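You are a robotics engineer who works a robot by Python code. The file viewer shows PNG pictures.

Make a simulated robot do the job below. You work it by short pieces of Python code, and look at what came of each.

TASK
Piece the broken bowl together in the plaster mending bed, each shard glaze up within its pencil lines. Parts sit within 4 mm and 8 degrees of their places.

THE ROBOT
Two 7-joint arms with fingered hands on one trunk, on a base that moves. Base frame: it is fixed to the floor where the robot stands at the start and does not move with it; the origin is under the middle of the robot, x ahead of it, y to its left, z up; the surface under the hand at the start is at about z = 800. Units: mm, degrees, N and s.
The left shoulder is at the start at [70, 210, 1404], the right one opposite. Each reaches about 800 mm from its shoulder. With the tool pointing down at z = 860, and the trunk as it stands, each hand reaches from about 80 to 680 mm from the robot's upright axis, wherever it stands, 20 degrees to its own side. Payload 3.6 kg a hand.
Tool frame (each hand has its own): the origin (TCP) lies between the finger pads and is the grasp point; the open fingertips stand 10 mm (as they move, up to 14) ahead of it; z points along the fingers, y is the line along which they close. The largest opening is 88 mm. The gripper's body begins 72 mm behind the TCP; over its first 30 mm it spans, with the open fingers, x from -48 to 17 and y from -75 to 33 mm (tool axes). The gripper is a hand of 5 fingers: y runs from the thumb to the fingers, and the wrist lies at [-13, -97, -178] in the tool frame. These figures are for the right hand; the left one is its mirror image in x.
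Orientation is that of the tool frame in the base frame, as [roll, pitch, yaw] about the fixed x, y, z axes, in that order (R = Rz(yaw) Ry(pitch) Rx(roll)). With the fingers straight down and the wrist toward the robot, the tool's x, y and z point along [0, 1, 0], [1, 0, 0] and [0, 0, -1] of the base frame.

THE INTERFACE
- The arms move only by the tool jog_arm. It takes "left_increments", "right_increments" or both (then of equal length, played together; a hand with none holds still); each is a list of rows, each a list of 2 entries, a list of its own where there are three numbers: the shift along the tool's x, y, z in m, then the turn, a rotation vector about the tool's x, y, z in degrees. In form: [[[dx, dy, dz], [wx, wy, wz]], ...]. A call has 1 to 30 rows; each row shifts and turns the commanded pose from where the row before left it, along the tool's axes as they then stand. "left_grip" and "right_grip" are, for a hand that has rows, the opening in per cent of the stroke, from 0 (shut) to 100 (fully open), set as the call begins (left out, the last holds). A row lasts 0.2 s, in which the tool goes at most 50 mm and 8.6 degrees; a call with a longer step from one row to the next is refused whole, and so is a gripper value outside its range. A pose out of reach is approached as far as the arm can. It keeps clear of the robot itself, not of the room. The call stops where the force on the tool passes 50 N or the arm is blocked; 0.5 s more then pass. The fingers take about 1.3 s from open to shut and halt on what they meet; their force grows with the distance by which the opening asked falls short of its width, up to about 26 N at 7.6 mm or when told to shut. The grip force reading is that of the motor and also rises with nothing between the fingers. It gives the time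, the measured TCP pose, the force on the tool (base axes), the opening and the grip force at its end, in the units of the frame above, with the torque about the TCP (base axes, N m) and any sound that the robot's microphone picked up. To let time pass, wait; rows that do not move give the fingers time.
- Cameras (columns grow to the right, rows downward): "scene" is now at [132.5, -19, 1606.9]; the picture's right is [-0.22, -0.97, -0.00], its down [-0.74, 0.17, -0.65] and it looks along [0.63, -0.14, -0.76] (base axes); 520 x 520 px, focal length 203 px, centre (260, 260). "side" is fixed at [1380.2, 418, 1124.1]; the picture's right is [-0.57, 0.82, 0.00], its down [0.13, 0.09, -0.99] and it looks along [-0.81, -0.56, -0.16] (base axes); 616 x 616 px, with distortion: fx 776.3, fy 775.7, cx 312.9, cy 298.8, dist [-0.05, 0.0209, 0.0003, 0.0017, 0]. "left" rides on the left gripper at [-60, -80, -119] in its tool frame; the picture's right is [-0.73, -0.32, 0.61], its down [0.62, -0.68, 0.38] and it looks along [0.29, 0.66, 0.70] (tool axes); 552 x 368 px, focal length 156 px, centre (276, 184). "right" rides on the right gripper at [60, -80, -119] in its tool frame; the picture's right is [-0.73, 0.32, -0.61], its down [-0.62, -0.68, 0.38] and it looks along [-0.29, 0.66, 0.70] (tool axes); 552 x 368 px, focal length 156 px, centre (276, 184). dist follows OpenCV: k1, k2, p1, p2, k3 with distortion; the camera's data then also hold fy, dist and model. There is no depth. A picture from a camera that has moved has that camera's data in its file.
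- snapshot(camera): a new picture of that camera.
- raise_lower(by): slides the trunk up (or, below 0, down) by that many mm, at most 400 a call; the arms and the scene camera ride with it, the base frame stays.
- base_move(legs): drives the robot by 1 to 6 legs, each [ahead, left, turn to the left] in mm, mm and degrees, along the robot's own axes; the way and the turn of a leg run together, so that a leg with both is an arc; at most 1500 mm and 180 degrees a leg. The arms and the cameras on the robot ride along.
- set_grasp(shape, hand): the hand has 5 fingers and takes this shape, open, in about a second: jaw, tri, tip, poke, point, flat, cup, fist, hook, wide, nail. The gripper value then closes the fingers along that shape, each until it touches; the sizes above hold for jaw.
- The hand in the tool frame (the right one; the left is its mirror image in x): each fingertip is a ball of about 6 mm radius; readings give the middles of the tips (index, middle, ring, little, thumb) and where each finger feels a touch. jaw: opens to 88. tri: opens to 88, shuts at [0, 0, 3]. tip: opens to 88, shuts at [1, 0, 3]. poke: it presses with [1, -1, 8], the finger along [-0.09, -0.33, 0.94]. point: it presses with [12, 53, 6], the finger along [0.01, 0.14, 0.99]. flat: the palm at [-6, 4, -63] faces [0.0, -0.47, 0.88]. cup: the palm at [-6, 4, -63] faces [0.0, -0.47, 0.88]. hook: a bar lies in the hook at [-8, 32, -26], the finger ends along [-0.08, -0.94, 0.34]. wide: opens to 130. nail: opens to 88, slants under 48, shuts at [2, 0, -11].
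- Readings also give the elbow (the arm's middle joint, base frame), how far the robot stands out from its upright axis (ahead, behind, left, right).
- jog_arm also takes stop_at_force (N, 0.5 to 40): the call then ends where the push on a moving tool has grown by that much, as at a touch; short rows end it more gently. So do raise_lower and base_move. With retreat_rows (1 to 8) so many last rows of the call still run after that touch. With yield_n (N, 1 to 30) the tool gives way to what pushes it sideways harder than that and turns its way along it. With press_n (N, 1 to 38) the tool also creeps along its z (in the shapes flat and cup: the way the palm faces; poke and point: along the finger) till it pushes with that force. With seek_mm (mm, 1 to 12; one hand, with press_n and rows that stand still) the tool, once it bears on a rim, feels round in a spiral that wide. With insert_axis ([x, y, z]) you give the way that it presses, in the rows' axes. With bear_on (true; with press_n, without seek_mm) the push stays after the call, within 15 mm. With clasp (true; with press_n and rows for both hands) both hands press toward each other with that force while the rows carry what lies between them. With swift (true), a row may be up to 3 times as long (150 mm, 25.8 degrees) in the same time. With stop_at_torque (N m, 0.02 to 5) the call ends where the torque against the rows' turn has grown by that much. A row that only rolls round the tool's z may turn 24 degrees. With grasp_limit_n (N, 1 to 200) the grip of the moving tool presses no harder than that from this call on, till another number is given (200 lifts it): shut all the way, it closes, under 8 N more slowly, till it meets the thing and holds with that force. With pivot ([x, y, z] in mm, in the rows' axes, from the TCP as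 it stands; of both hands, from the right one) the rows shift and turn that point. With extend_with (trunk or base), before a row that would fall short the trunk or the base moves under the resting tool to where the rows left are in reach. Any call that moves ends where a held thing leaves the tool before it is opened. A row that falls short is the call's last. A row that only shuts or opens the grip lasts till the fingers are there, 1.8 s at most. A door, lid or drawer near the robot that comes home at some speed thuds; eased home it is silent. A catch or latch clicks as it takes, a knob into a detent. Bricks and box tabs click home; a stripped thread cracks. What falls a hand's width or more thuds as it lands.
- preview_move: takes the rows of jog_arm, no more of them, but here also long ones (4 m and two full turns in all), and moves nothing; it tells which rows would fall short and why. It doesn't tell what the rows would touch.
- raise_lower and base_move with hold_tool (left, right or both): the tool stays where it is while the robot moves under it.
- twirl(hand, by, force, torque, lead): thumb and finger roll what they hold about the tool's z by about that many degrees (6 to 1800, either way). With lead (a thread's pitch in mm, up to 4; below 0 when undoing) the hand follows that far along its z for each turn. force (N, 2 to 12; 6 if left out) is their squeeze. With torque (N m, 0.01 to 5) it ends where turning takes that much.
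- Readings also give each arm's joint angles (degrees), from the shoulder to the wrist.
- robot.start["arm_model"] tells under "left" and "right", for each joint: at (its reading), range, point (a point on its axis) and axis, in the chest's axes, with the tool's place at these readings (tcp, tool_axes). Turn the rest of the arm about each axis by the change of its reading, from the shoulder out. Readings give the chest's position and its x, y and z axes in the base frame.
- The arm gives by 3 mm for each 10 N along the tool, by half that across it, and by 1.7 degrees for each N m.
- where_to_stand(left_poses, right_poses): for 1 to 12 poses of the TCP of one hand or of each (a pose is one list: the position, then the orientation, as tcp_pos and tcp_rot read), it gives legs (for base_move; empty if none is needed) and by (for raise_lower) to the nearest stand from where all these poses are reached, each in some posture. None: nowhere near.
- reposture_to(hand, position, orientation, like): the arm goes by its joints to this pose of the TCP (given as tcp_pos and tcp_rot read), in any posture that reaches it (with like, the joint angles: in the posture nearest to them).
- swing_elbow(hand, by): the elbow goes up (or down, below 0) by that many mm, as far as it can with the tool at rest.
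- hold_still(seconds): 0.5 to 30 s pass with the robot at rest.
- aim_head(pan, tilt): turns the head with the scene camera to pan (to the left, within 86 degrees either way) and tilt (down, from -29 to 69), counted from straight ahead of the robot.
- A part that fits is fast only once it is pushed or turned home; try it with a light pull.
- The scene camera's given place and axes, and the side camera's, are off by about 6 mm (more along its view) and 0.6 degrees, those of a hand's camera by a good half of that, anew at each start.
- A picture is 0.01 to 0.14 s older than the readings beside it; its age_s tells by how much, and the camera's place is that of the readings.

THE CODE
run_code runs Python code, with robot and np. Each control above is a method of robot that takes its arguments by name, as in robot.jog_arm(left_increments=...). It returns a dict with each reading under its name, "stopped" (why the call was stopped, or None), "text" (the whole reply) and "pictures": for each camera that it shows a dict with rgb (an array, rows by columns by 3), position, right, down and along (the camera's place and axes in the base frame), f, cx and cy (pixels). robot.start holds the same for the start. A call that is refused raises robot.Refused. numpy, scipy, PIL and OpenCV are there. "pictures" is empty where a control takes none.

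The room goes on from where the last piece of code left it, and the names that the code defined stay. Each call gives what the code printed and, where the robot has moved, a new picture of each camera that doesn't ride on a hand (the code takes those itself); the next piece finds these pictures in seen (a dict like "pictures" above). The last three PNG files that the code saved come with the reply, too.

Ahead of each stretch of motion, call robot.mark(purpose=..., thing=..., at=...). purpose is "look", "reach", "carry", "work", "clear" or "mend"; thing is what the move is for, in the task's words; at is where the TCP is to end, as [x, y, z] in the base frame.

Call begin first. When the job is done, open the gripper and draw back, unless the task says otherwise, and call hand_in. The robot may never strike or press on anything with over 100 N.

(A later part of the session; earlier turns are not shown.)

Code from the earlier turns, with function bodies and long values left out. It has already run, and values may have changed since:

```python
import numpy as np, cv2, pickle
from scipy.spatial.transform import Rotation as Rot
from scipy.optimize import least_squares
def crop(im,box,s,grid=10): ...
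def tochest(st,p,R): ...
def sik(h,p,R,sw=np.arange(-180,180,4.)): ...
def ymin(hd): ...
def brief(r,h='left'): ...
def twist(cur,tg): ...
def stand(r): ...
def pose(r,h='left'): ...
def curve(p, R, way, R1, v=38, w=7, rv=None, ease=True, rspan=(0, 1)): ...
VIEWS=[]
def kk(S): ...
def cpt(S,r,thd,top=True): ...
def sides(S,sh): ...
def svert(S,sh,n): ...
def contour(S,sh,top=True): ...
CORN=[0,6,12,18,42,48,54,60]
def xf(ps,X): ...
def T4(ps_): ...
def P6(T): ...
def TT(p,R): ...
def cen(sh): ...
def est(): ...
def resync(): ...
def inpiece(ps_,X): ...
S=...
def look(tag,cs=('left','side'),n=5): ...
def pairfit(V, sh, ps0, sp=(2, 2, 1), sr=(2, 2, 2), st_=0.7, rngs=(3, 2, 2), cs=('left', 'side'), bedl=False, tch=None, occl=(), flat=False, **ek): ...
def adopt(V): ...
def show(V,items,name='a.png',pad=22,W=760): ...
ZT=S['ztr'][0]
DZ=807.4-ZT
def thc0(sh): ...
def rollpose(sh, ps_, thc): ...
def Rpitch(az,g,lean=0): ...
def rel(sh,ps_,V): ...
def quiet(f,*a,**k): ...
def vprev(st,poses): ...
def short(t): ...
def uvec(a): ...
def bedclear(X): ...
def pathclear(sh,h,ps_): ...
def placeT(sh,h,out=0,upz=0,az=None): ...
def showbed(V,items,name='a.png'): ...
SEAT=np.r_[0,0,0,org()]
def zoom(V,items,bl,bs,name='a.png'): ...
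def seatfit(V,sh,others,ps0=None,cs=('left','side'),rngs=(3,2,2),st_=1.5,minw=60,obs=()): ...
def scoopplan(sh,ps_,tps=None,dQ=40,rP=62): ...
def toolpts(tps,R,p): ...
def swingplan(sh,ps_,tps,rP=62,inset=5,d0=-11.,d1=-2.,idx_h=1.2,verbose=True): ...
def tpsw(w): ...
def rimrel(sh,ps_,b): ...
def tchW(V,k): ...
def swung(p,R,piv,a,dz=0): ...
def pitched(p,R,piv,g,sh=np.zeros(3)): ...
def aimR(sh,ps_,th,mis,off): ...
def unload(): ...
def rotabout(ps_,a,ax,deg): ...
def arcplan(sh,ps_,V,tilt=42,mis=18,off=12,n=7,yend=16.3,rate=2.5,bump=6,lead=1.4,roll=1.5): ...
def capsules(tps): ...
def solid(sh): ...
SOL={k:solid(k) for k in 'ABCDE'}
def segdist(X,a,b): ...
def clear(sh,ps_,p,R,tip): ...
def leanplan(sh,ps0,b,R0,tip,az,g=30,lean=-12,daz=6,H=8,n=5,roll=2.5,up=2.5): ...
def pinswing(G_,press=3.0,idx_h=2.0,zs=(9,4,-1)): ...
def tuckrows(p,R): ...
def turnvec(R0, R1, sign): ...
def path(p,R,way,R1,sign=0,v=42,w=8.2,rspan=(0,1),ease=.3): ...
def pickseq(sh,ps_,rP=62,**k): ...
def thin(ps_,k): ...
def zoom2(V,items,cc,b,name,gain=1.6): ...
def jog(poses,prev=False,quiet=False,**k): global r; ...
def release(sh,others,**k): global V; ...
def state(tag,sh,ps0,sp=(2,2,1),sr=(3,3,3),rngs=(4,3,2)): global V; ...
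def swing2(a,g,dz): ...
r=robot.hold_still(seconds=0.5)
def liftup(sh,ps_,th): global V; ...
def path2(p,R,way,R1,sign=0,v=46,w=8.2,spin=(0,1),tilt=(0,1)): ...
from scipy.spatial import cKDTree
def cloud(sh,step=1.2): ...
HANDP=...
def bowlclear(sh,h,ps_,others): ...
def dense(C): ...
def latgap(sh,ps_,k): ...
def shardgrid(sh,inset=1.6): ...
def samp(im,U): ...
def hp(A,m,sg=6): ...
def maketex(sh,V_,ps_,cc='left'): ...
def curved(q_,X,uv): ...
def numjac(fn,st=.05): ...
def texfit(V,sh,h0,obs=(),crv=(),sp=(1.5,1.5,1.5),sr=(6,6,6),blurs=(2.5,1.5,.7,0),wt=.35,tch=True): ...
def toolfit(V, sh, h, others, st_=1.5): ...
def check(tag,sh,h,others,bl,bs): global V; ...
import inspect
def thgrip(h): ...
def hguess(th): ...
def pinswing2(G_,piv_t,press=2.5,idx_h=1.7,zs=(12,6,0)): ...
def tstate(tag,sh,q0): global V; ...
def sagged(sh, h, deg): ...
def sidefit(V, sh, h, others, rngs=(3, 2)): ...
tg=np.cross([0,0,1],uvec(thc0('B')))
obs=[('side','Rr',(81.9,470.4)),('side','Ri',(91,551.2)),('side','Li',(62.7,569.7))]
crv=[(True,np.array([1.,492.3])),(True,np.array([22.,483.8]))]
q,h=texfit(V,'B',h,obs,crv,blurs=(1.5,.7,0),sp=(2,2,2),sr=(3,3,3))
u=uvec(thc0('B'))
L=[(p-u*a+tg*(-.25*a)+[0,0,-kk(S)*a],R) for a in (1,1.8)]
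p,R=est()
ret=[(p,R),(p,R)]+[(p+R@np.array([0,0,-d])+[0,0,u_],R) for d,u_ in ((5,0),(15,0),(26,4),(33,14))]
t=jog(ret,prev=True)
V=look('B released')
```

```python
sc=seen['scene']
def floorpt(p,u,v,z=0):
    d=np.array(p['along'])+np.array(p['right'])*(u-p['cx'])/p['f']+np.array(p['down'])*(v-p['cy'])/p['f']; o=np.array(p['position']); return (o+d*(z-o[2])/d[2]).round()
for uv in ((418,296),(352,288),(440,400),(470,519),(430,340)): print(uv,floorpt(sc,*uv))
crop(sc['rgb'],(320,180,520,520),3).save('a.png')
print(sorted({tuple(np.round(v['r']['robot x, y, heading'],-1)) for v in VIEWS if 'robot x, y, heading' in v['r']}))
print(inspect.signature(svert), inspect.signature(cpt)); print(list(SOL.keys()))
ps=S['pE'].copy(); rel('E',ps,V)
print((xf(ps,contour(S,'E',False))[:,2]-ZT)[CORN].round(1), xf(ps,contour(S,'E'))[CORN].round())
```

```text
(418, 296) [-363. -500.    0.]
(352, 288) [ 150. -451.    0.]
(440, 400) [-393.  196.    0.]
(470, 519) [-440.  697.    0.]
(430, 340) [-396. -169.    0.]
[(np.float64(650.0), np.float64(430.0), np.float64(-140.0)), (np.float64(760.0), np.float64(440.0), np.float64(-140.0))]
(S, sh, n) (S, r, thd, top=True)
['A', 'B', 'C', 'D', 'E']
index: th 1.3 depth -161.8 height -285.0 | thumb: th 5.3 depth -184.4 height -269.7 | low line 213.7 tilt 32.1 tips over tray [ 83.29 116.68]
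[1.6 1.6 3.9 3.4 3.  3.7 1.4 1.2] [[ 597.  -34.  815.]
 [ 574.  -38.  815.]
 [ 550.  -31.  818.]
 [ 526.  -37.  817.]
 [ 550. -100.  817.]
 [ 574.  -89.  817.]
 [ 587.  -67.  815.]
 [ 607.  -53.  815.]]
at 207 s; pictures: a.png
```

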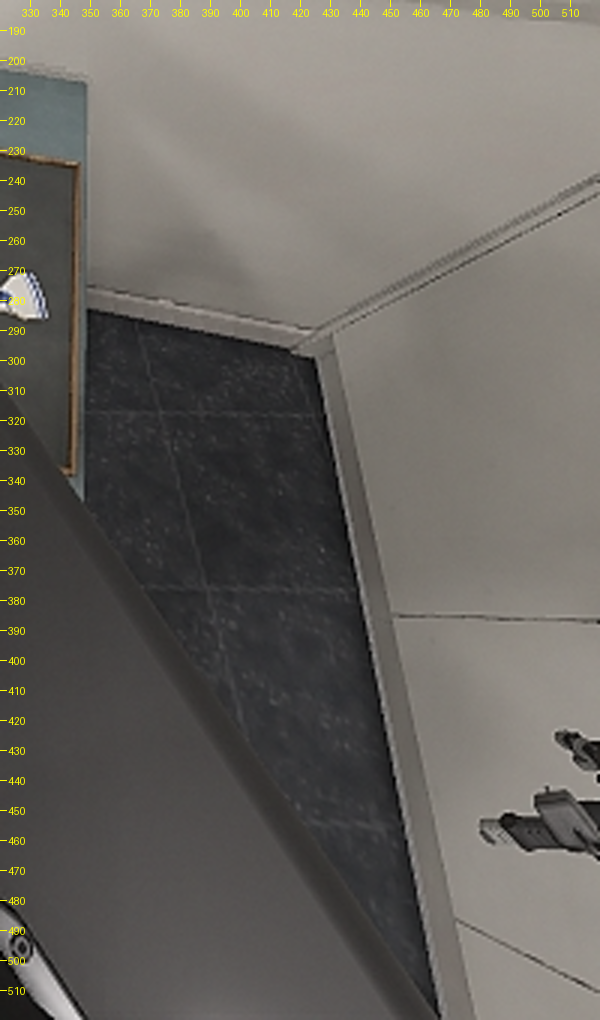

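```python
def tipsw(w):
    f=lambda a:float(np.interp(w,[45,48,53,57,62],a))
    return np.array([0,f([28.4,29.6,32.3,34.4,36.8]),f([-10.4,-10.2,-7.9,-5.4,-2.6])]), np.array([3.3,f([-23.3,-26,-31.4,-34,-37.3]),f([-4.7,-3.6,-1.1,1.7,3.5])])
def edgeinfo(sh,ps_,b):
    # distances of a point (in plan) inside the rim and inside the right edge
    x=inpiece(ps_,b)[0]; th=np.degrees(np.arctan2(x[1],x[0]))%360; rl,tl,rr,tr=sides(S,sh)
    Q=xf(ps_,cpt(S,rr[2:],tr[2:],False))[:,:2]; t=(Q[1]-Q[0])/np.linalg.norm(Q[1]-Q[0]); n=np.array([-t[1],t[0]]); c=xf(ps_,cen(sh)[None])[0][:2]; n*=np.sign((c-Q[0])@n)
    return rimrel(sh,ps_,b)[0],(b[:2]-Q[1])@n,th
def pinat(sh,ps_,rc,thc,w,az,ballh=8.0,pr=None):
    tip,ct=tipsw(w); pr=rollpose(sh,ps_,thc) if pr is None else pr; Pw=xf(pr,cpt(S,rc,thc)[None])[0]+[0,0,DZ-0.9]
    g=least_squares(lambda g:[(Pw+Rpitch(az,g[0])@(tip-ct))[2]-ZT-DZ-ballh],[2.]).x[0]; R=Rpitch(az,g); return Pw-R@ct,R,g,pr,Pw
def table(sh,ps_,rc,thc,w,azs,ballh=8.0):
    tip,ct=tipsw(w)
    for az in azs:
        p_,R_,g,pr,Pw=pinat(sh,ps_,rc,thc,w,az,ballh); b=p_+R_@tip
        print('  az %.0f g %.1f'%(az,g),'rim,edge,th',np.round(edgeinfo(sh,pr,b-[0,0,DZ]),1),'link,rail',np.round(clear(sh,pr,p_,R_,tip),1))
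for w in (51,53,55,57):
    print('w',w); table('E',S['pE'],68.5,237.5,w,np.arange(146,117,-3.))
```

```text
w 51
  az 146 g 2.6 rim,edge,th [ -7.7  11.3 199.7] link,rail [2.3 7.3]
  az 143 g 2.6 rim,edge,th [ -5.4   9.4 198.4] link,rail [0.4 6.1]
  az 140 g 2.6 rim,edge,th [ -3.    7.6 197.2] link,rail [-1.1  4.7]
  az 137 g 2.6 rim,edge,th [ -0.7   5.9 196. ] link,rail [-1.6  3.2]
  az 134 g 2.6 rim,edge,th [  1.8   4.4 194.9] link,rail [-1.6  1.6]
  az 131 g 2.6 rim,edge,th [  4.4   3.1 193.8] link,rail [-1.3 -0.2]
  az 128 g 2.6 rim,edge,th [  6.9   1.9 192.7] link,rail [-0.8 -0.9]
  az 125 g 2.6 rim,edge,th [  9.6   0.8 191.6] link,rail [-0.4 -0.7]
  az 122 g 2.6 rim,edge,th [ 12.3  -0.1 190.5] link,rail [-0.2 -0.4]
  az 119 g 2.6 rim,edge,th [ 15.   -0.8 189.5] link,rail [ 0.  -0.2]
w 53
  az 146 g 2.5 rim,edge,th [-10.1   8.9 198.5] link,rail [4.8 8.2]
  az 143 g 2.5 rim,edge,th [ -7.8   6.9 197.2] link,rail [2.9 7. ]
  az 140 g 2.5 rim,edge,th [ -5.3   5.  195.9] link,rail [1.1 5.6]
  az 137 g 2.5 rim,edge,th [ -2.9   3.2 194.7] link,rail [0.  4.1]
  az 134 g 2.5 rim,edge,th [ -0.4   1.6 193.5] link,rail [-0.3  2.5]
  az 131 g 2.5 rim,edge,th [  2.3   0.2 192.3] link,rail [-0.1  0.8]
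  az 128 g 2.5 rim,edge,th [  4.9  -1.1 191.1] link,rail [0.4 0.2]
  az 125 g 2.5 rim,edge,th [  7.6  -2.2 189.9] link,rail [0.9 0.4]
  az 122 g 2.5 rim,edge,th [ 10.4  -3.2 188.8] link,rail [1.2 0.6]
  az 119 g 2.5 rim,edge,th [ 13.1  -4.  187.7] link,rail [1.5 0.8]
w 55
  az 146 g 2.5 rim,edge,th [-11.9   7.2 197.7] link,rail [6.7 9.4]
  az 143 g 2.5 rim,edge,th [ -9.5   5.  196.3] link,rail [4.7 8.2]
  az 140 g 2.5 rim,edge,th [ -7.1   3.1 195. ] link,rail [2.9 6.8]
  az 137 g 2.5 rim,edge,th [ -4.5   1.2 193.7] link,rail [1.5 5.3]
  az 134 g 2.5 rim,edge,th [ -2.   -0.4 192.5] link,rail [0.7 3.6]
  az 131 g 2.5 rim,edge,th [  0.7  -1.9 191.2] link,rail [0.8 2. ]
  az 128 g 2.5 rim,edge,th [  3.4  -3.3 190. ] link,rail [1.5 1.5]
  az 125 g 2.5 rim,edge,th [  6.1  -4.4 188.8] link,rail [2.  1.7]
  az 122 g 2.5 rim,edge,th [  8.9  -5.4 187.6] link,rail [2.5 1.9]
  az 119 g 2.5 rim,edge,th [ 11.7  -6.2 186.4] link,rail [2.9 2.1]
w 57
  az 146 g 2.6 rim,edge,th [-13.7   5.4 196.9] link,rail [ 8.6 10.6]
  az 143 g 2.6 rim,edge,th [-11.3   3.2 195.5] link,rail [6.5 9.4]
  az 140 g 2.6 rim,edge,th [ -8.8   1.2 194.1] link,rail [4.6 8. ]
  az 137 g 2.6 rim,edge,th [ -6.2  -0.7 192.8] link,rail [3.1 6.4]
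  az 134 g 2.6 rim,edge,th [ -3.6  -2.5 191.5] link,rail [2.  4.7]
  az 131 g 2.6 rim,edge,th [ -1.   -4.  190.2] link,rail [2.  3.3]
  az 128 g 2.6 rim,edge,th [  1.8  -5.4 188.9] link,rail [2.8 2.9]
  az 125 g 2.6 rim,edge,th [  4.6  -6.6 187.7] link,rail [3.5 3.1]
  az 122 g 2.6 rim,edge,th [  7.4  -7.7 186.4] link,rail [4.1 3.3]
  az 119 g 2.6 rim,edge,th [ 10.3  -8.5 185.2] link,rail [4.6 3.5]
at 207 s; pictures: none, as the robot has not moved
```

```python
print('A'); table('A',S['pA'],65,183,53,np.arange(-42,-66,-3.))
hB=h.copy()
def hguess(th): return P6(T4(hB)@TT(np.zeros(3),Rot.from_euler('z',thgrip(hB)-th,degrees=True).as_matrix()))
def chain(sh,rc,thc,az0,az1,thg):
    ps_=S['p'+sh]; a=pinat(sh,ps_,rc,thc,53,az0); b=pinat(sh,ps_,rc,thc,53,az1); tip=np.array([0,28.8,-10.3]); ball=b[0]+b[1]@[0,25,-9]
    l_,q_=quiet(leanplan,sh,b[3],ball,b[1],tip,az1,g=33,lean=-15,daz=7,H=7,n=6,roll=3,up=.5); pe,Re=l_[-1]
    pk=[(a[0]+[0,0,17],a[1]),(b[0]+[0,0,-3],b[1]),l_[2],l_[-1],(pe+Re@[0,13,0],Re),(pe+Re@[0,13,-10]+[0,0,50],Re)]
    hg=hguess(thg); pp,RR=placeT(sh,hg,5,17); pf,Rf=placeT(sh,hg)
    return pk,[(pp,RR),(pf,Rf),(pf+Rf@[0,0,-33]+[0,0,14],Rf)]
pkE,plE=chain('E',68.5,237.5,146,129.5,199); pkA,plA=chain('A',65,183,-42,-58,141)
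for n_,X in (('pkE',pkE),('plE',plE),('pkA',pkA),('plA',plA)):
    print(n_,[(x[0].round().tolist(),Rot.from_matrix(x[1]).as_euler('xyz',degrees=True).round().tolist()) for x in (X[0],X[-1])])
print(stand(r))
```

```text
A
  az -42 g 2.5 rim,edge,th [ -8.8  16.5 143.9] link,rail [3.6 7.6]
  az -45 g 2.5 rim,edge,th [ -6.5  14.  142.6] link,rail [1.8 6.4]
  az -48 g 2.5 rim,edge,th [ -4.2  11.6 141.2] link,rail [0.4 5. ]
  az -51 g 2.5 rim,edge,th [ -1.9   9.3 139.9] link,rail [-0.2  3.5]
  az -54 g 2.5 rim,edge,th [  0.6   7.2 138.6] link,rail [-0.4  1.9]
  az -57 g 2.5 rim,edge,th [  3.    5.2 137.3] link,rail [-0.4  0.1]
  az -60 g 2.5 rim,edge,th [  5.5   3.4 136. ] link,rail [-0.1 -1.8]
  az -63 g 2.5 rim,edge,th [  8.1   1.7 134.7] link,rail [ 0.6 -2.6]
pkE [([547.0, -67.0, 826.0], [-178.0, 0.0, -124.0]), ([551.0, -55.0, 882.0], [-146.0, 13.0, -125.0])]
plE [([978.0, -25.0, 897.0], [-115.0, -18.0, -95.0]), ([953.0, -15.0, 904.0], [-115.0, -18.0, -95.0])]
pkA [([757.0, 72.0, 826.0], [-178.0, 0.0, 48.0]), ([752.0, 60.0, 883.0], [-146.0, 13.0, 47.0])]
plA [([983.0, 50.0, 897.0], [-115.0, -18.0, -153.0]), ([978.0, 76.0, 904.0], [-115.0, -18.0, -153.0])]
(758.4, 432.2, -138.6, 1358.7)
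at 207 s; pictures: none, as the robot has not moved
```

```python
def unvirt(st,p_,R_):
    # where the tool is after the base has gone to st
    c=stand(r); pc,Rc_=tochest(c,p_,R_); Rz=Rot.from_euler('z',st[2],degrees=True).as_matrix(); return Rz@pc+np.array([st[0],st[1],st[3]]),Rz@Rc_
def link(a,b,sg,hi=935):
    m=(a[0]+b[0])/2; m[2]=max(m[2],hi); X=path(a[0],a[1],[m,b[0]],b[1],sign=sg,v=60,w=8.5); return thin(X,7)
resync(); res={}
for st in ((600,436,-139,1359),(560,436,-139,1359),(520,436,-139,1359)):
    a=unvirt(st,*est())
    for s1 in (1,-1):
        c1=link(a,pkE[0],s1)+pkE[1::2]; t=short(vprev(st,c1)); print(st,'reach',s1,round(np.degrees(turnvec(a[1],pkE[0][1],s1)[0])),t)
        if t!='ok': continue
        for s2 in (1,-1):
            c2=c1+link(pkE[-1],plE[0],s2)+plE[1:]
            try: t=short(vprev(st,c2))
            except Exception as e: t=str(e)[:100]
            print('      carry',s2,round(np.degrees(turnvec(pkE[-1][1],plE[0][1],s2)[0])),t)
```

```text
(600, 436, -139, 1359) reach 1 262 ok
      carry 1 31 row 10, 11, 12 (row 10: joint 7 at its end; short by 220.0 mm and 26.0 degrees; another posture of the arm reaches the last pose; with extend_with the
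      carry -1 -329 row 15, 16 (row 15: joint 3, 5 at its end; short by 20.0 mm and 2.0 degrees; another posture of the arm reaches the last pose; with extend_with the ro
(600, 436, -139, 1359) reach -1 -98 row 3, 4, 5, 6 (row 3: joint 3, 7 at its end; short by 116.0 mm and 39.0 degrees; another posture of the arm reaches the last pose; with extend_with t
(560, 436, -139, 1359) reach 1 262 ok
      carry 1 31 row 10, 11, 12 (row 10: joint 3, 7 at its end; short by 164.0 mm and 19.0 degrees; another posture of the arm reaches the last pose; with extend_with 
      carry -1 -329 row 14, 15, 16 (row 14: joint 3, 5 at its end; short by 6.0 mm and 5.0 degrees; another posture of the arm reaches the last pose; with extend_with the
(560, 436, -139, 1359) reach -1 -98 row 3, 4, 5, 6 (row 3: joint 3, 7 at its end; short by 127.0 mm and 46.0 degrees; another posture of the arm reaches the last pose; with extend_with t
(520, 436, -139, 1359) reach 1 262 ok
      carry 1 31 row 10, 11, 12 (row 10: joint 3, 7 at its end; short by 129.0 mm and 15.0 degrees; another posture of the arm reaches the last pose; with extend_with 
      carry -1 -329 row 13, 14, 15, 16 (row 13: joint 3, 7 at its end; short by 30.0 mm and 20.0 degrees; another posture of the arm reaches the last pose; with extend_wi
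(520, 436, -139, 1359) reach -1 -98 row 3, 4, 5, 6 (row 3: joint 1, 7 at its end; short by 89.0 mm and 35.0 degrees; another posture of the arm reaches the last pose; with extend_with th
at 207 s; pictures: scene, side
```

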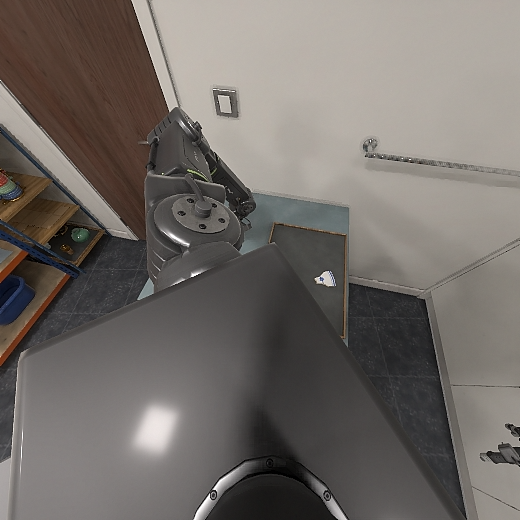

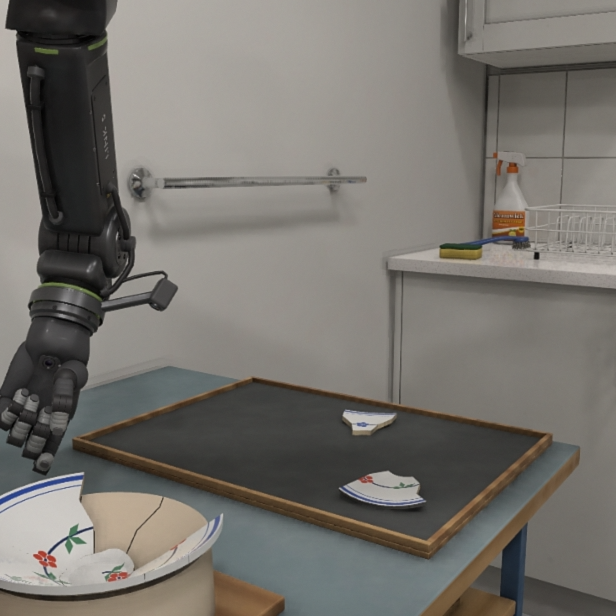

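```python
def sols(st,x,n=4,sw=np.arange(-30,130,10.)):
    q_,m=sik('left',*tochest(st,*x),sw)
    if q_ is None: print('   none',round(m)); return
    for i in np.argsort(q_[:,7]):
        if m[i]>0: print('   ',q_[i,:8].round().astype(int).tolist(),round(m[i]))
for st in ((560,436,-139,1359),):
    for nm,x in (('E hover',pkE[0]),('E lift',pkE[-1]),('E place',plE[1]),('A hover',pkA[0]),('A lift',pkA[-1]),('A place',plA[1])):
        print(st,nm); sols(st,x,sw=np.arange(-30,130,15.))
print('now'); sols(stand(r),est(),sw=np.arange(-30,130,15.)); print(r['left_joint angles'])
```

```text
(560, 436, -139, 1359) E hover
    [-7, 30, 11, 77, -114, 80, 82, 45] 1
    [-7, 30, 11, 77, 66, -80, -98, 45] 1
    [-8, 39, 0, 77, 77, -71, -95, 60] 10
    [-8, 39, 0, 77, -103, 71, 85, 60] 10
    [-6, 48, -13, 77, -92, 62, 86, 75] 19
    [-6, 48, -13, 77, 88, -62, -94, 75] 19
    [-1, 56, -30, 77, 100, -52, -95, 90] 29
    [-1, 56, -30, 77, -80, 52, 85, 90] 29
    [11, 63, -52, 77, 114, -43, -98, 105] 38
    [11, 63, -52, 77, -66, 43, 82, 105] 38
    [31, 67, -82, 77, -48, 35, 73, 120] 46
    [31, 67, -82, 77, 132, -35, -107, 120] 32
(560, 436, -139, 1359) E lift
    [24, 61, -57, 93, 71, -73, -50, 90] 8
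    [24, 61, -57, 93, -109, 73, 130, 90] 8
    [47, 64, -88, 93, 79, -62, -47, 105] 19
    [47, 64, -88, 93, -101, 62, 133, 105] 19
    [70, 62, -119, 93, -91, 51, 135, 120] 28
    [70, 62, -119, 93, 89, -51, -45, 120] 28
(560, 436, -139, 1359) E place
    [21, 2, 117, 97, -11, -57, -163, -30] 9
    [11, -2, 107, 97, -8, -59, -149, -15] 21
    [0, -4, 96, 97, -5, -60, -136, 0] 19
    [-11, -4, 85, 97, -2, -61, -123, 15] 19
    [-21, -2, 74, 97, 1, -61, -110, 30] 20
    [-31, 2, 63, 97, 4, -60, -97, 45] 21
    [-41, 8, 54, 97, 7, -59, -84, 60] 22
    [-49, 15, 45, 97, 10, -57, -70, 75] 17
    [-57, 23, 38, 97, 12, -55, -57, 90] 9
    [-64, 32, 30, 97, 14, -52, -43, 105] 2
(560, 436, -139, 1359) A hover
    [-43, -16, 33, 116, 157, 58, -106, 45] 7
    [-43, -16, 33, 116, -23, -58, 74, 45] 7
    [-49, -5, 23, 116, -22, -63, 88, 60] 17
    [-49, -5, 23, 116, 158, 63, -92, 60] 6
    [-53, 7, 15, 116, 160, 68, -79, 75] 4
    [-53, 7, 15, 116, -20, -68, 101, 75] 13
    [-56, 19, 7, 116, -17, -72, 114, 90] 9
    [-56, 19, 7, 116, 163, 72, -66, 90] 1
    [-56, 31, -1, 116, -13, -75, 127, 105] 6
    [-55, 44, -10, 116, -9, -78, 140, 120] 3
(560, 436, -139, 1359) A lift
    [-36, -13, 60, 119, -147, 80, -142, 45] 1
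    [-36, -13, 60, 119, 33, -80, 38, 45] 1
    [-47, -5, 50, 119, 38, -72, 49, 60] 9
    [-47, -5, 50, 119, -142, 72, -131, 60] 9
    [-56, 3, 42, 119, -139, 64, -120, 75] 10
    [-56, 3, 42, 119, 41, -64, 60, 75] 10
    [-64, 13, 35, 119, 42, -55, 72, 90] 2
    [-64, 13, 35, 119, -138, 55, -108, 90] 2
(560, 436, -139, 1359) A place
    [-9, -5, 117, 92, -138, 81, -40, 15] 0
    [-9, -5, 117, 92, 42, -81, 140, 15] 0
    [-19, -9, 105, 92, -129, 73, -32, 30] 8
    [-19, -9, 105, 92, 51, -73, 148, 30] 8
    [-30, -11, 93, 92, -122, 64, -25, 45] 12
    [-30, -11, 93, 92, 58, -64, 155, 45] 12
    [-40, -10, 80, 92, 66, -54, 161, 60] 11
    [-40, -10, 80, 92, -114, 54, -19, 60] 13
    [-50, -7, 68, 92, -108, 44, -14, 75] 16
    [-50, -7, 68, 92, 72, -44, 166, 75] 6
    [-60, -2, 56, 92, 79, -34, 170, 90] 2
    [-60, -2, 56, 92, -101, 34, -10, 90] 6
now
    [-12, 78, -32, 82, -111, 76, -160, 120] 5
    [-12, 78, -32, 82, 69, -76, 20, 120] 5
[65.5, 81.5, -126.5, 81.9, -96.2, 61.4, -156.5]
at 207 s; pictures: none, as the robot has not moved
```

```python
def marg(st,x,br=-1,sw=np.arange(0,126,7.5)):
    q_,m=sik('left',*tochest(st,*x),sw)
    if q_ is None: return -50,None
    m=np.minimum(m,np.minimum(q_[:,1]+8,100-q_[:,1])); m=np.minimum(m,q_[:,3]-22); m=np.where(q_[:,5]*br>0,m,-99); i=m.argmax(); return m[i],q_[i,:8]
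PS=[pkE[0],pkE[1],pkE[-2],pkE[-1],plE[1],plE[2],pkA[0],pkA[1],pkA[-2],pkA[-1],plA[1],plA[2]]
out=[]
for hd in (-170,-155,-139,-125,-110):
    for x in (440,480,520,560,600,640):
        for dy in (0,60):
            for z in (1320,1360,1400):
                st=(x,ymin(hd)+dy,hd,z); ms=[marg(st,P_)[0] for P_ in PS]; out.append((min(ms),st,np.round(ms).astype(int).tolist()))
out.sort(key=lambda a:-a[0])
for o in out[:14]: print(round(o[0],1),np.round(o[1]),o[2])
print()
for o in [o for o in out if o[1][2]==-139 and o[1][3]==1360][:6]: print(round(o[0],1),np.round(o[1]),o[2])
```

```text
17.3 [ 440.  434. -125. 1400.] [31, 24, 34, 30, 33, 28, 19, 20, 23, 17, 25, 18]
13.5 [ 440.  434. -125. 1360.] [32, 27, 31, 27, 29, 23, 16, 15, 20, 14, 20, 15]
13.0 [ 440.  496. -139. 1360.] [25, 17, 29, 23, 32, 26, 13, 15, 20, 13, 24, 17]
13.0 [ 480.  434. -125. 1400.] [35, 25, 34, 28, 31, 25, 20, 22, 23, 18, 17, 13]
12.6 [ 440.  420. -110. 1360.] [32, 24, 26, 22, 31, 24, 20, 26, 25, 18, 16, 13]
11.6 [ 480.  494. -125. 1360.] [25, 12, 28, 25, 28, 22, 17, 25, 24, 18, 14, 12]
11.5 [ 440.  494. -125. 1360.] [24, 12, 28, 25, 31, 25, 21, 24, 24, 18, 18, 14]
11.5 [ 480.  496. -139. 1360.] [27, 20, 29, 26, 29, 22, 16, 15, 19, 13, 17, 11]
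10.6 [ 440.  436. -139. 1400.] [33, 25, 34, 26, 26, 22, 11, 12, 17, 12, 22, 14]
10.4 [ 440.  420. -110. 1400.] [27, 10, 28, 25, 39, 33, 24, 31, 37, 23, 21, 18]
10.4 [ 480.  420. -110. 1360.] [33, 26, 26, 22, 30, 24, 17, 26, 31, 20, 12, 10]
10.1 [ 440.  434. -125. 1320.] [31, 27, 29, 21, 23, 17, 13, 14, 15, 10, 15, 13]
9.5 [ 440.  496. -139. 1320.] [26, 18, 26, 18, 26, 20, 13, 11, 15, 10, 19, 14]
9.4 [ 480.  496. -139. 1320.] [27, 21, 27, 24, 23, 18, 13, 12, 15, 9, 14, 9]

13.0 [ 440.  496. -139. 1360.] [25, 17, 29, 23, 32, 26, 13, 15, 20, 13, 24, 17]
11.5 [ 480.  496. -139. 1360.] [27, 20, 29, 26, 29, 22, 16, 15, 19, 13, 17, 11]
7.8 [ 440.  436. -139. 1360.] [31, 27, 29, 22, 23, 19, 8, 8, 13, 11, 17, 11]
5.8 [ 520.  496. -139. 1360.] [29, 22, 30, 27, 25, 19, 16, 17, 19, 13, 11, 6]
5.8 [ 480.  436. -139. 1360.] [33, 30, 32, 25, 22, 19, 9, 8, 12, 10, 11, 6]
3.2 [ 600.  496. -139. 1360.] [31, 22, 29, 26, 18, 12, 9, 19, 22, 14, 6, 3]
at 207 s; pictures: none, as the robot has not moved
```

```python
cur=np.array(r['robot x, y, heading']); tg_=(445,450,-126); leg=twist(cur,tg_); print(leg)
p,R=pose(r); pts=np.vstack([p+HANDP@R.T,p+np.array(r['left_fingertips'])@R.T]); tr=cKDTree(np.vstack([xf(S['b'+k],cloud(k)) for k in 'FCDB']))
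def along(f):
    w=np.radians(leg[2])*f; Vm=np.array([[np.sin(w),-(1-np.cos(w))],[1-np.cos(w),np.sin(w)]])/np.radians(leg[2]); d=Vm@np.array(leg[:2]); a=np.radians(cur[2])
    c=cur[:2]+np.array([[np.cos(a),-np.sin(a)],[np.sin(a),np.cos(a)]])@d; Rz=Rot.from_euler('z',w).as_matrix()
    return (pts-np.r_[cur[:2],0])@Rz.T+np.r_[c,0]
cl_=[round(tr.query(along(f))[0].min()-6.5) for f in np.linspace(0,1,21)]; print(cl_,pts[:,2].min())
assert min(cl_)>=8
robot.mark(purpose='reach',thing='shard of the bowl',at=pkE[0][0].round().tolist())
r=robot.base_move(legs=[leg]); brief(r); resync()
```

```text
[202.2940491077929, -243.75776582780716, 12.599999999999994]
[18, 18, 18, 21, 25, 33, 42, 51, 61, 70, 77, 84, 93, 102, 111, 120, 130, 140, 150, 160, 170] 884.6529452643322
t 210.1 stop None pos [809.6, -1.9, 903.9] rot [-114.8, -18.5, -25.2] F [-0.1, 0.6, -0.9] T [0.0, -0.01, 0.02] w 26.3 ff 0.0
  q [65.5, 81.5, -126.5, 81.9, -96.2, 61.5, -156.5] tips [-0.7, 19.4, -10.9] [-1.2, -18.7, -12.5] base [446.7, 451.2, -126.7] chest [447.3, 447.4, 1358.3] {}
at 210 s; pictures: scene, side
```

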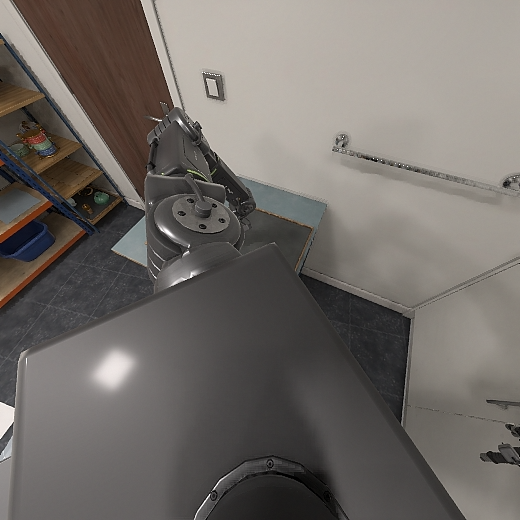

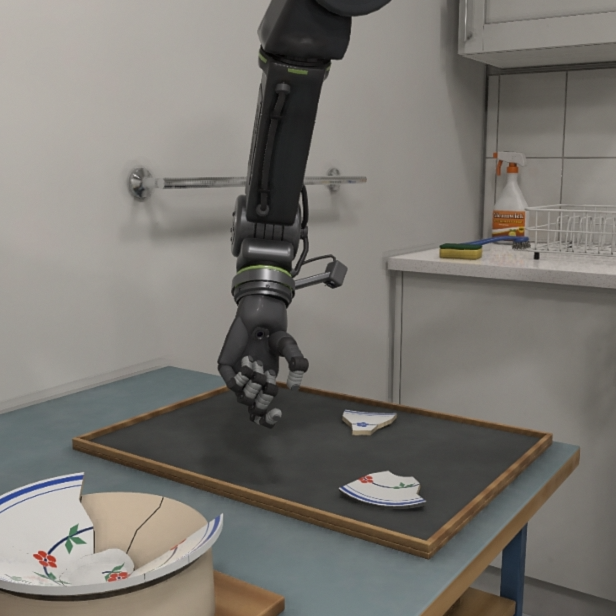

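```python
AM=robot.start['arm_model']['left']
def fk(qd):
    T=np.eye(4)
    for a,a0,pt,ax in zip(qd,AM['at'],AM['point'],AM['axis']):
        Rr=Rot.from_rotvec(np.array(ax)/np.linalg.norm(ax)*np.radians(a-a0)).as_matrix(); T=T@TT(np.array(pt)-Rr@pt,Rr)
    C=TT(np.array(r['chest position']),np.array(r['chest axes']).T); return C@T@TT(np.array(AM['tcp']),np.array(AM['tool_axes']).T)
q_now=np.array(r['left_joint angles']); print(fk(q_now)[:3,3],r['left_tcp_pos'],Rot.from_matrix(fk(q_now)[:3,:3]).as_euler('xyz',degrees=True))
xh=(pkE[0][0]+[0,0,65],pkE[0][1]); st=stand(r); sols(st,xh,sw=np.arange(45,130,15.))
HP2=np.vstack([HANDP,[[-60,-80,-119],[-85,-105,-125],[13,-97,-178]]])
q_,m=sik('left',*tochest(st,*xh),np.array([75.,90,105]))
for qq,mm in zip(q_,m):
    if mm>0 and qq[5]<0:
        Ts=[fk(q_now+(qq[:7]-q_now)*f) for f in np.linspace(0,1,11)]
        print(qq[:8].round()); print('  tcp',[T[:3,3].round().astype(int).tolist() for T in Ts]); print('  low',[round((T[:3,3]+HP2@T[:3,:3].T)[:,2].min()) for T in Ts],'bowl',[round(tr.query(T[:3,3]+HP2@T[:3,:3].T)[0].min()) for T in Ts])
```

```text
[812.4   -0.82 903.34] [809.6, -1.9, 903.9] [-114.89  -18.48  -25.16]
    [-3, 54, -12, 82, 91, -74, -97, 75] 7
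    [-3, 54, -12, 82, -89, 74, 83, 75] 7
    [4, 63, -29, 82, -78, 64, 82, 90] 17
    [4, 63, -29, 82, 102, -64, -98, 90] 17
    [20, 71, -56, 82, 116, -55, -102, 105] 26
    [20, 71, -56, 82, -64, 55, 78, 105] 26
    [51, 73, -96, 82, -49, 46, 71, 120] 35
    [51, 73, -96, 82, 131, -46, -109, 120] 33
[ -3.  54. -12.  82.  91. -74. -97.  75.]
  tcp [[812, -1, 903], [686, -23, 876], [568, -66, 885], [484, -126, 916], [447, -193, 951], [455, -248, 966], [492, -275, 954], [533, -261, 920], [559, -211, 885], [561, -139, 870], [548, -67, 890]]
  low [884, 862, 870, 894, 918, 929, 918, 894, 875, 873, 901] bowl [174, 279, 382, 414, 438, 456, 452, 399, 361, 346, 347]
[  4.  63. -29.  82. 102. -64. -98.  90.]
  tcp [[812, -1, 903], [698, -14, 879], [593, -54, 885], [518, -113, 910], [486, -179, 938], [494, -234, 950], [527, -261, 939], [563, -250, 911], [581, -203, 881], [574, -135, 869], [548, -67, 890]]
  low [884, 864, 869, 888, 907, 915, 906, 887, 872, 872, 901] bowl [174, 266, 356, 389, 406, 421, 419, 369, 337, 331, 347]
[  20.   71.  -56.   82.  116.  -55. -102.  105.]
  tcp [[812, -1, 903], [708, -7, 882], [613, -42, 887], [546, -100, 908], [519, -166, 930], [527, -221, 940], [557, -248, 931], [588, -239, 906], [600, -196, 880], [586, -133, 870], [548, -67, 891]]
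  low [884, 866, 869, 885, 902, 907, 900, 884, 873, 874, 901] bowl [174, 255, 334, 368, 382, 394, 393, 347, 318, 320, 347]
at 210 s; pictures: none, as the robot has not moved
```

```python
robot.mark(purpose='reach',thing='shard of the bowl',at=pkE[0][0].round().tolist())
r=robot.reposture_to(hand='left',position=xh[0].tolist(),orientation=Rot.from_matrix(xh[1]).as_euler('xyz',degrees=True).tolist(),like=[20,71,-56,82,116,-55,-102]); brief(r); resync()
V=look('E high'); q=pairfit(V,'E',S['pE'],flat=True,st_=2.5,rngs=(4,3,2)); show(V,[xf(q,contour(S,'E'))]); print(q,S['pE'])
```

```text
t 214.0 stop None pos [546.5, -66.9, 890.8] rot [-177.5, 0.0, -123.8] F [0.1, 0.9, -0.5] T [0.0, 0.01, 0.01] w 26.3 ff 0.1
  q [18.3, 70.4, -53.4, 82.4, 114.9, -55.1, -102.0] tips [-0.7, 19.4, -10.9] [-1.2, -18.7, -12.5] base [446.7, 451.2, -126.7] chest [446.8, 446.6, 1359.7] {}
fit E shift [ 0.27 -0.14  0.08] turn [-0.46 -0.16 -0.02] tool [-0.5  -0.95 -0.84 -0.01  0.   -0.  ] n [61, 62]  rms 0.54
[  0.25  -0.5   -0.2  627.98 -34.5  819.78] [  0.26  -0.5   -0.21 627.73 -34.4  819.72]
at 214 s; pictures: scene, side, a.png
```

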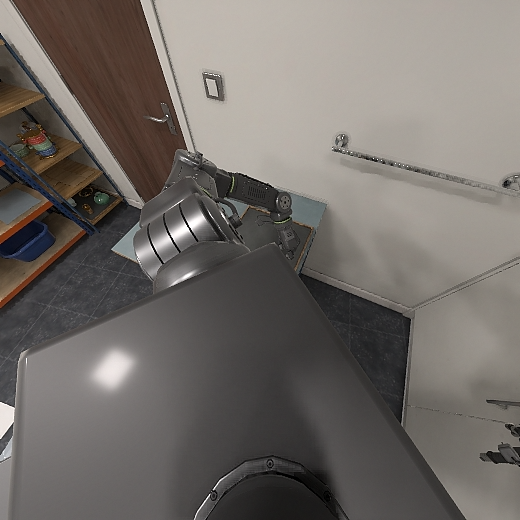

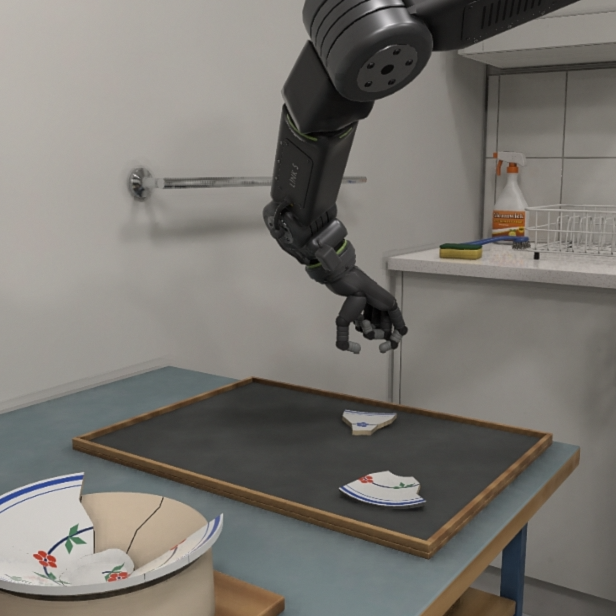

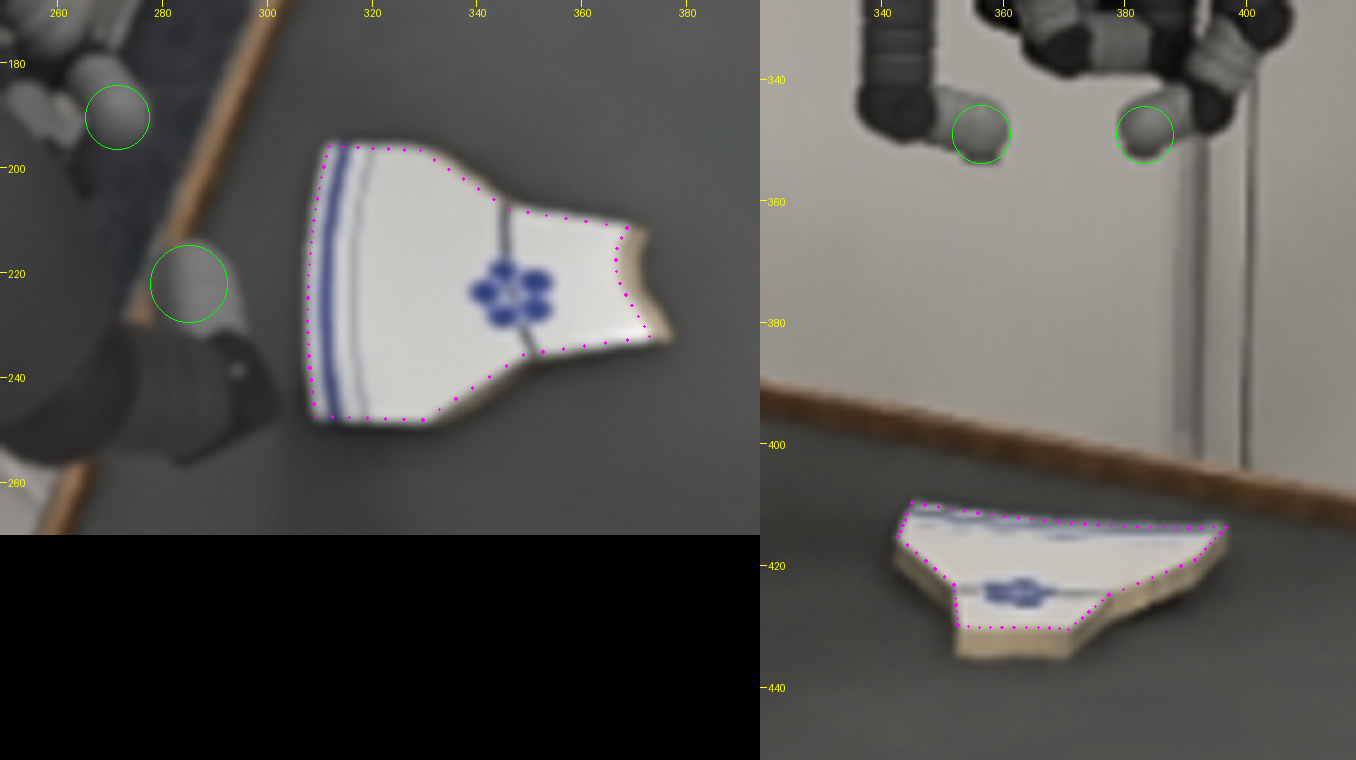

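```python
adopt(V); S['pE']=q.copy(); maketex('E',V,q)
pkE,plE=chain('E',68.5,237.5,146,129.5,199)
print(short(jog(pkE+link(pkE[-1],plE[0],0)+plE[1:],prev=True)))
p1,R1,g,pr,Pw=pinat('E',S['pE'],68.5,237.5,53,146); p,R=est()
L=curve(p,R,[p1+[0,0,15]],R1,v=24); print(len(L),g)
robot.mark(purpose='reach',thing='shard of the bowl',at=L[-1][0].round().tolist())
jog(L,left_grip=60.5,grasp_limit_n=200)
V=look('E hover'); q=pairfit(V,'E',S['pE'],flat=True,st_=1.5,sp=(1,1,1)); show(V,[xf(q,contour(S,'E'))]); print(q,S['pE'],r['left_fingertips'])
```

```text
ok
4 2.4980832958298755
t 215.4 stop None pos [549.7, -67.0, 824.5] rot [-177.6, 0.2, -124.2] F [0.1, 1.4, -0.2] T [-0.01, 0.04, 0.01] w 53.6 ff 0.1
  q [17.7, 59.5, -53.3, 67.0, 113.5, -56.2, -111.0] tips [0.3, 31.9, -8.3] [-0.4, -32.4, -7.9] base [446.7, 451.2, -126.7] chest [446.8, 446.7, 1359.7] {}
  err [2.03 0.55 0.58] [ 0.22 -0.03 -0.2 ] rows 4 meanF None
fit E shift [0.2  0.07 0.04] turn [-0.07 -0.09 -0.07] tool [-0.64 -0.7  -0.65 -0.01  0.    0.  ] n [44, 57]  rms 0.58
[  0.25  -0.5   -0.21 628.2  -34.5  819.9 ] [  0.25  -0.5   -0.2  627.98 -34.5  819.78] [[0.3, 31.9, -8.3], [7.1, -3.2, -40.1], [20.9, -5.9, -45.6], [30.8, -6.4, -51.6], [-0.4, -32.4, -7.9]]
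at 215 s; pictures: scene, side, a.png
```

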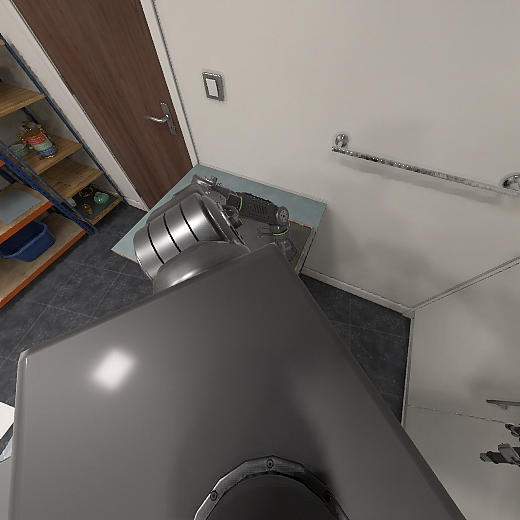

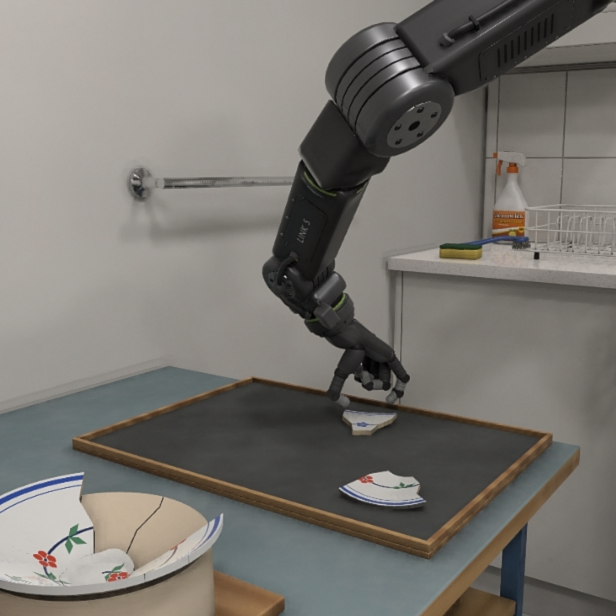

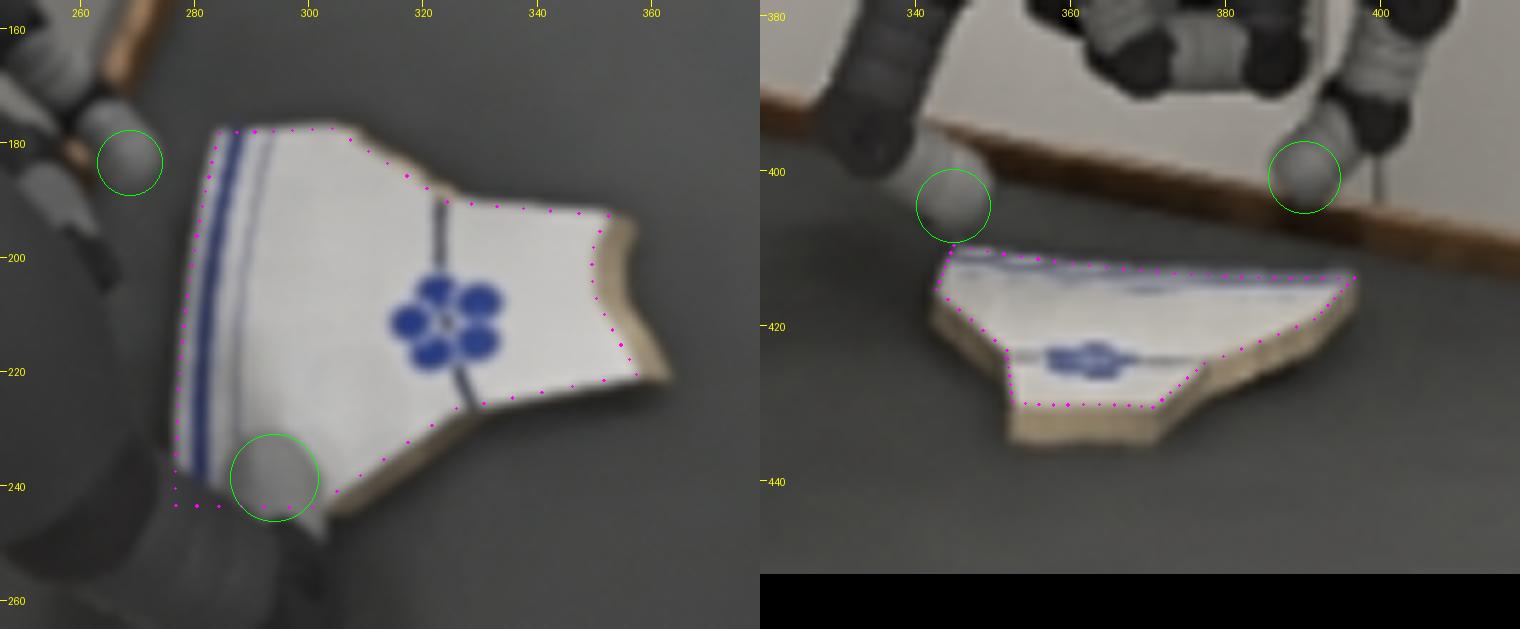

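```python
adopt(V); S['pE']=q.copy(); ps=q.copy(); maketex('E',V,ps)
p1,R1,g,pr,Pw=pinat('E',ps,68.5,237.5,53.4,146)
L=[(p1+[0,0,z],R1) for z in (9,4,0)]+[swung(p1,R1,Pw,a,dz) for a,dz in ((-1,-2.4),(-4,-2.6))]
t=jog(L,prev=True); assert t.startswith('every'),t
robot.mark(purpose='reach',thing='shard of the bowl',at=L[-1][0].round().tolist())
jog(L,stop_at_force=12)
q=state('E pinned','E',pr,sp=(3,3,1),rngs=(5,3,2))
```

```text
t 217.0 stop None pos [549.6, -64.6, 809.3] rot [-177.3, 0.0, -128.1] F [-0.2, -0.2, 3.8] T [-0.07, -0.12, -0.02] w 51.7 ff 0.0
  q [18.7, 56.3, -53.7, 62.3, 111.8, -58.4, -115.7] tips [0.3, 31.9, -8.3] [0.0, -32.8, -9.4] base [446.7, 451.1, -126.7] chest [446.4, 447.0, 1359.8] {'left_touch': [None, None, None, None, [4.0, -31.4, -0.4]]}
  err [0.5  1.09 2.72] [-0.12 -0.15 -0.1 ] rows 5 meanF None
fit E shift [ 0.49  0.71 -0.52] turn [-1.51 -1.51  0.37] tool [-0.28  0.39  0.24  0.   -0.    0.01] n [29, 32]  rms 0.38
index: th 196.7 depth -7.4 height -3.4 | thumb: th 237.3 depth 24.2 height 10.7 | low line 233.5 tilt 31.9 tips over tray [ 7.07 11.07]
depth,th,gap,ball [ -7.72 196.12   9.96   7.07] clear [2.6 7.1] mis,off [71. 53.] corners [ 5.  6. 12. 13.  0.  1.  0.  1.]
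4 [[236.87  20.09   1.63  71.56  33.79]]
at 217 s; pictures: scene, side, a.png
```

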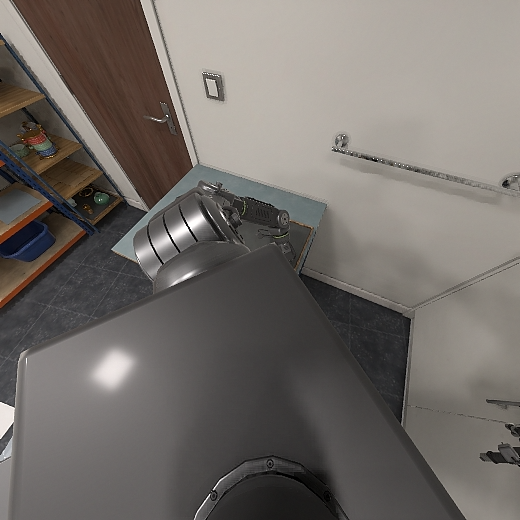

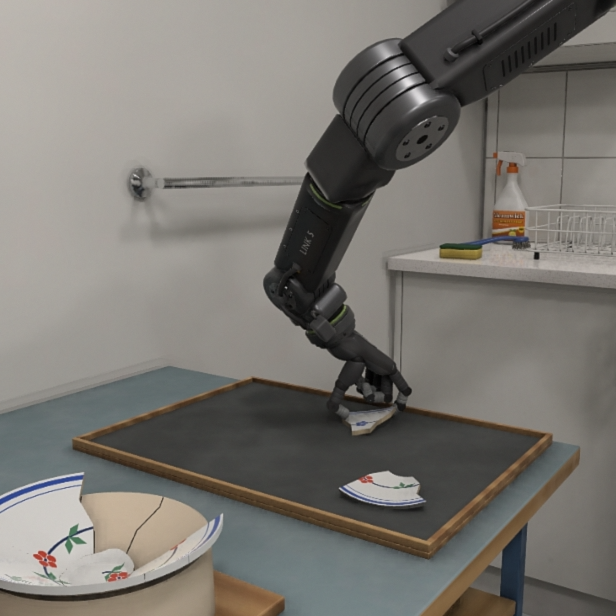

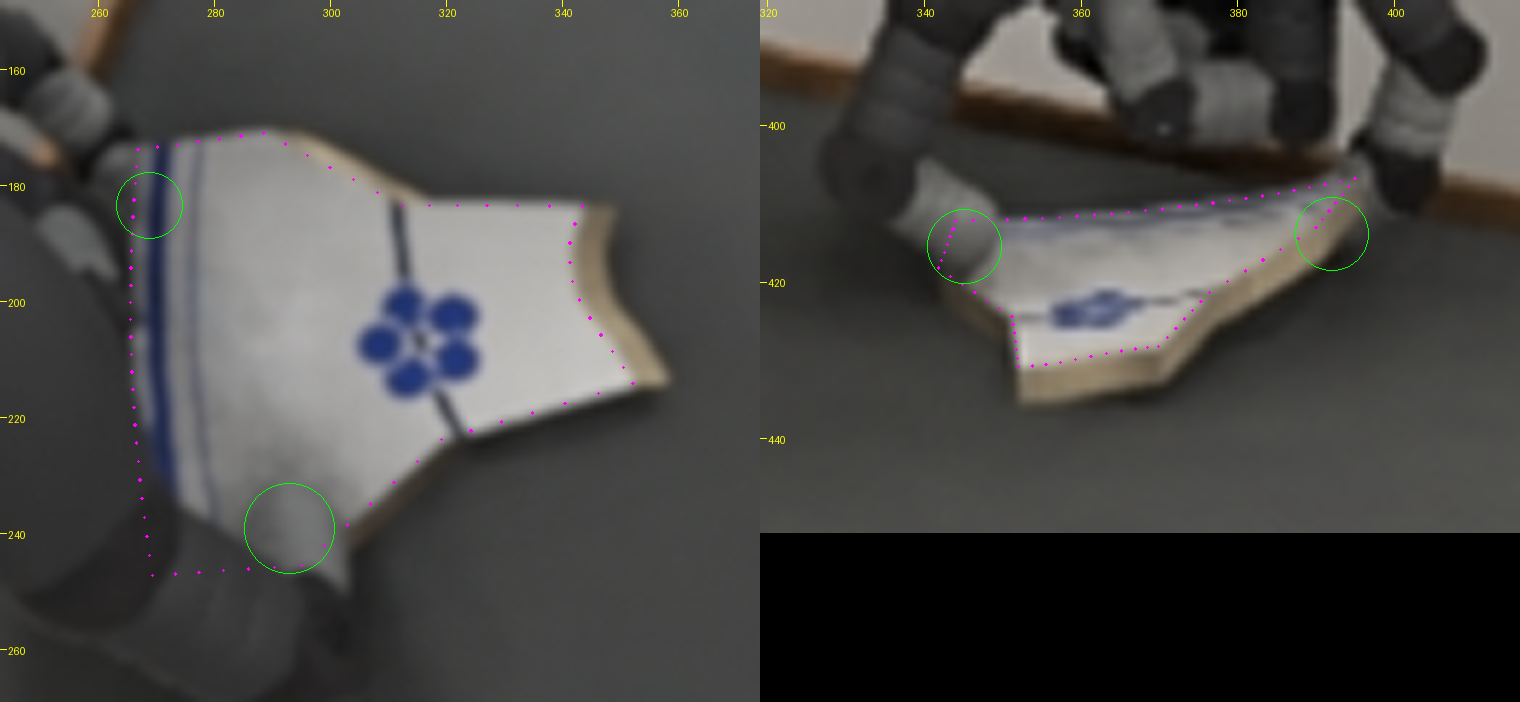

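```python
adopt(V); q0=q.copy(); p,R=est(); ct=np.array([3.6,-31.3,-1.0]); piv=p+R@ct
L=[(lambda x:(x[0]+R@[0,y,0],x[1]))(swung(p,R,piv,a,dz)) for a,dz,y in ((-1,-1.2,-.3),(-3,-1.6,-.6),(-4.5,-1.6,-.6))]
robot.mark(purpose='reach',thing='shard of the bowl',at=L[-1][0].round().tolist())
jog(L,stop_at_force=9)
q=state('E pinned2','E',q0,sp=(2,2,1),rngs=(4,3,2))
```

```text
t 218.1 stop None pos [551.4, -64.8, 809.5] rot [-177.2, 0.0, -132.4] F [0.4, -0.3, 7.7] T [-0.16, -0.16, 0.0] w 52.1 ff 0.0
  q [19.8, 55.6, -54.3, 61.2, 110.3, -61.1, -118.6] tips [0.3, 31.9, -8.3] [-0.9, -32.6, -8.8] base [446.7, 451.2, -126.7] chest [446.6, 448.3, 1358.7] {'left_touch': [None, None, None, None, [2.9, -31.5, -0.5]]}
  err [ 0.32 -1.01  3.47] [-0.16 -0.16  0.1 ] rows 3 meanF None
fit E shift [ 0.12 -0.33  0.61] turn [ 1.12  0.97 -0.16] tool [-0.61  0.34  0.53  0.   -0.01  0.01] n [28, 27]  rms 0.42
index: th 195.2 depth -3.8 height -6.1 | thumb: th 237.0 depth 25.0 height 9.8 | low line 236.3 tilt 31.9 tips over tray [ 6.68 10.12]
depth,th,gap,ball [ -4.51 194.03  12.56   6.68] clear [1.6 3.6] mis,off [68. 55.] corners [ 5.  7. 13. 14.  0.  0.  0.  0.]
4 [[236.69  21.09   1.44  70.81  33.11]]
at 218 s; pictures: scene, side, a.png
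```

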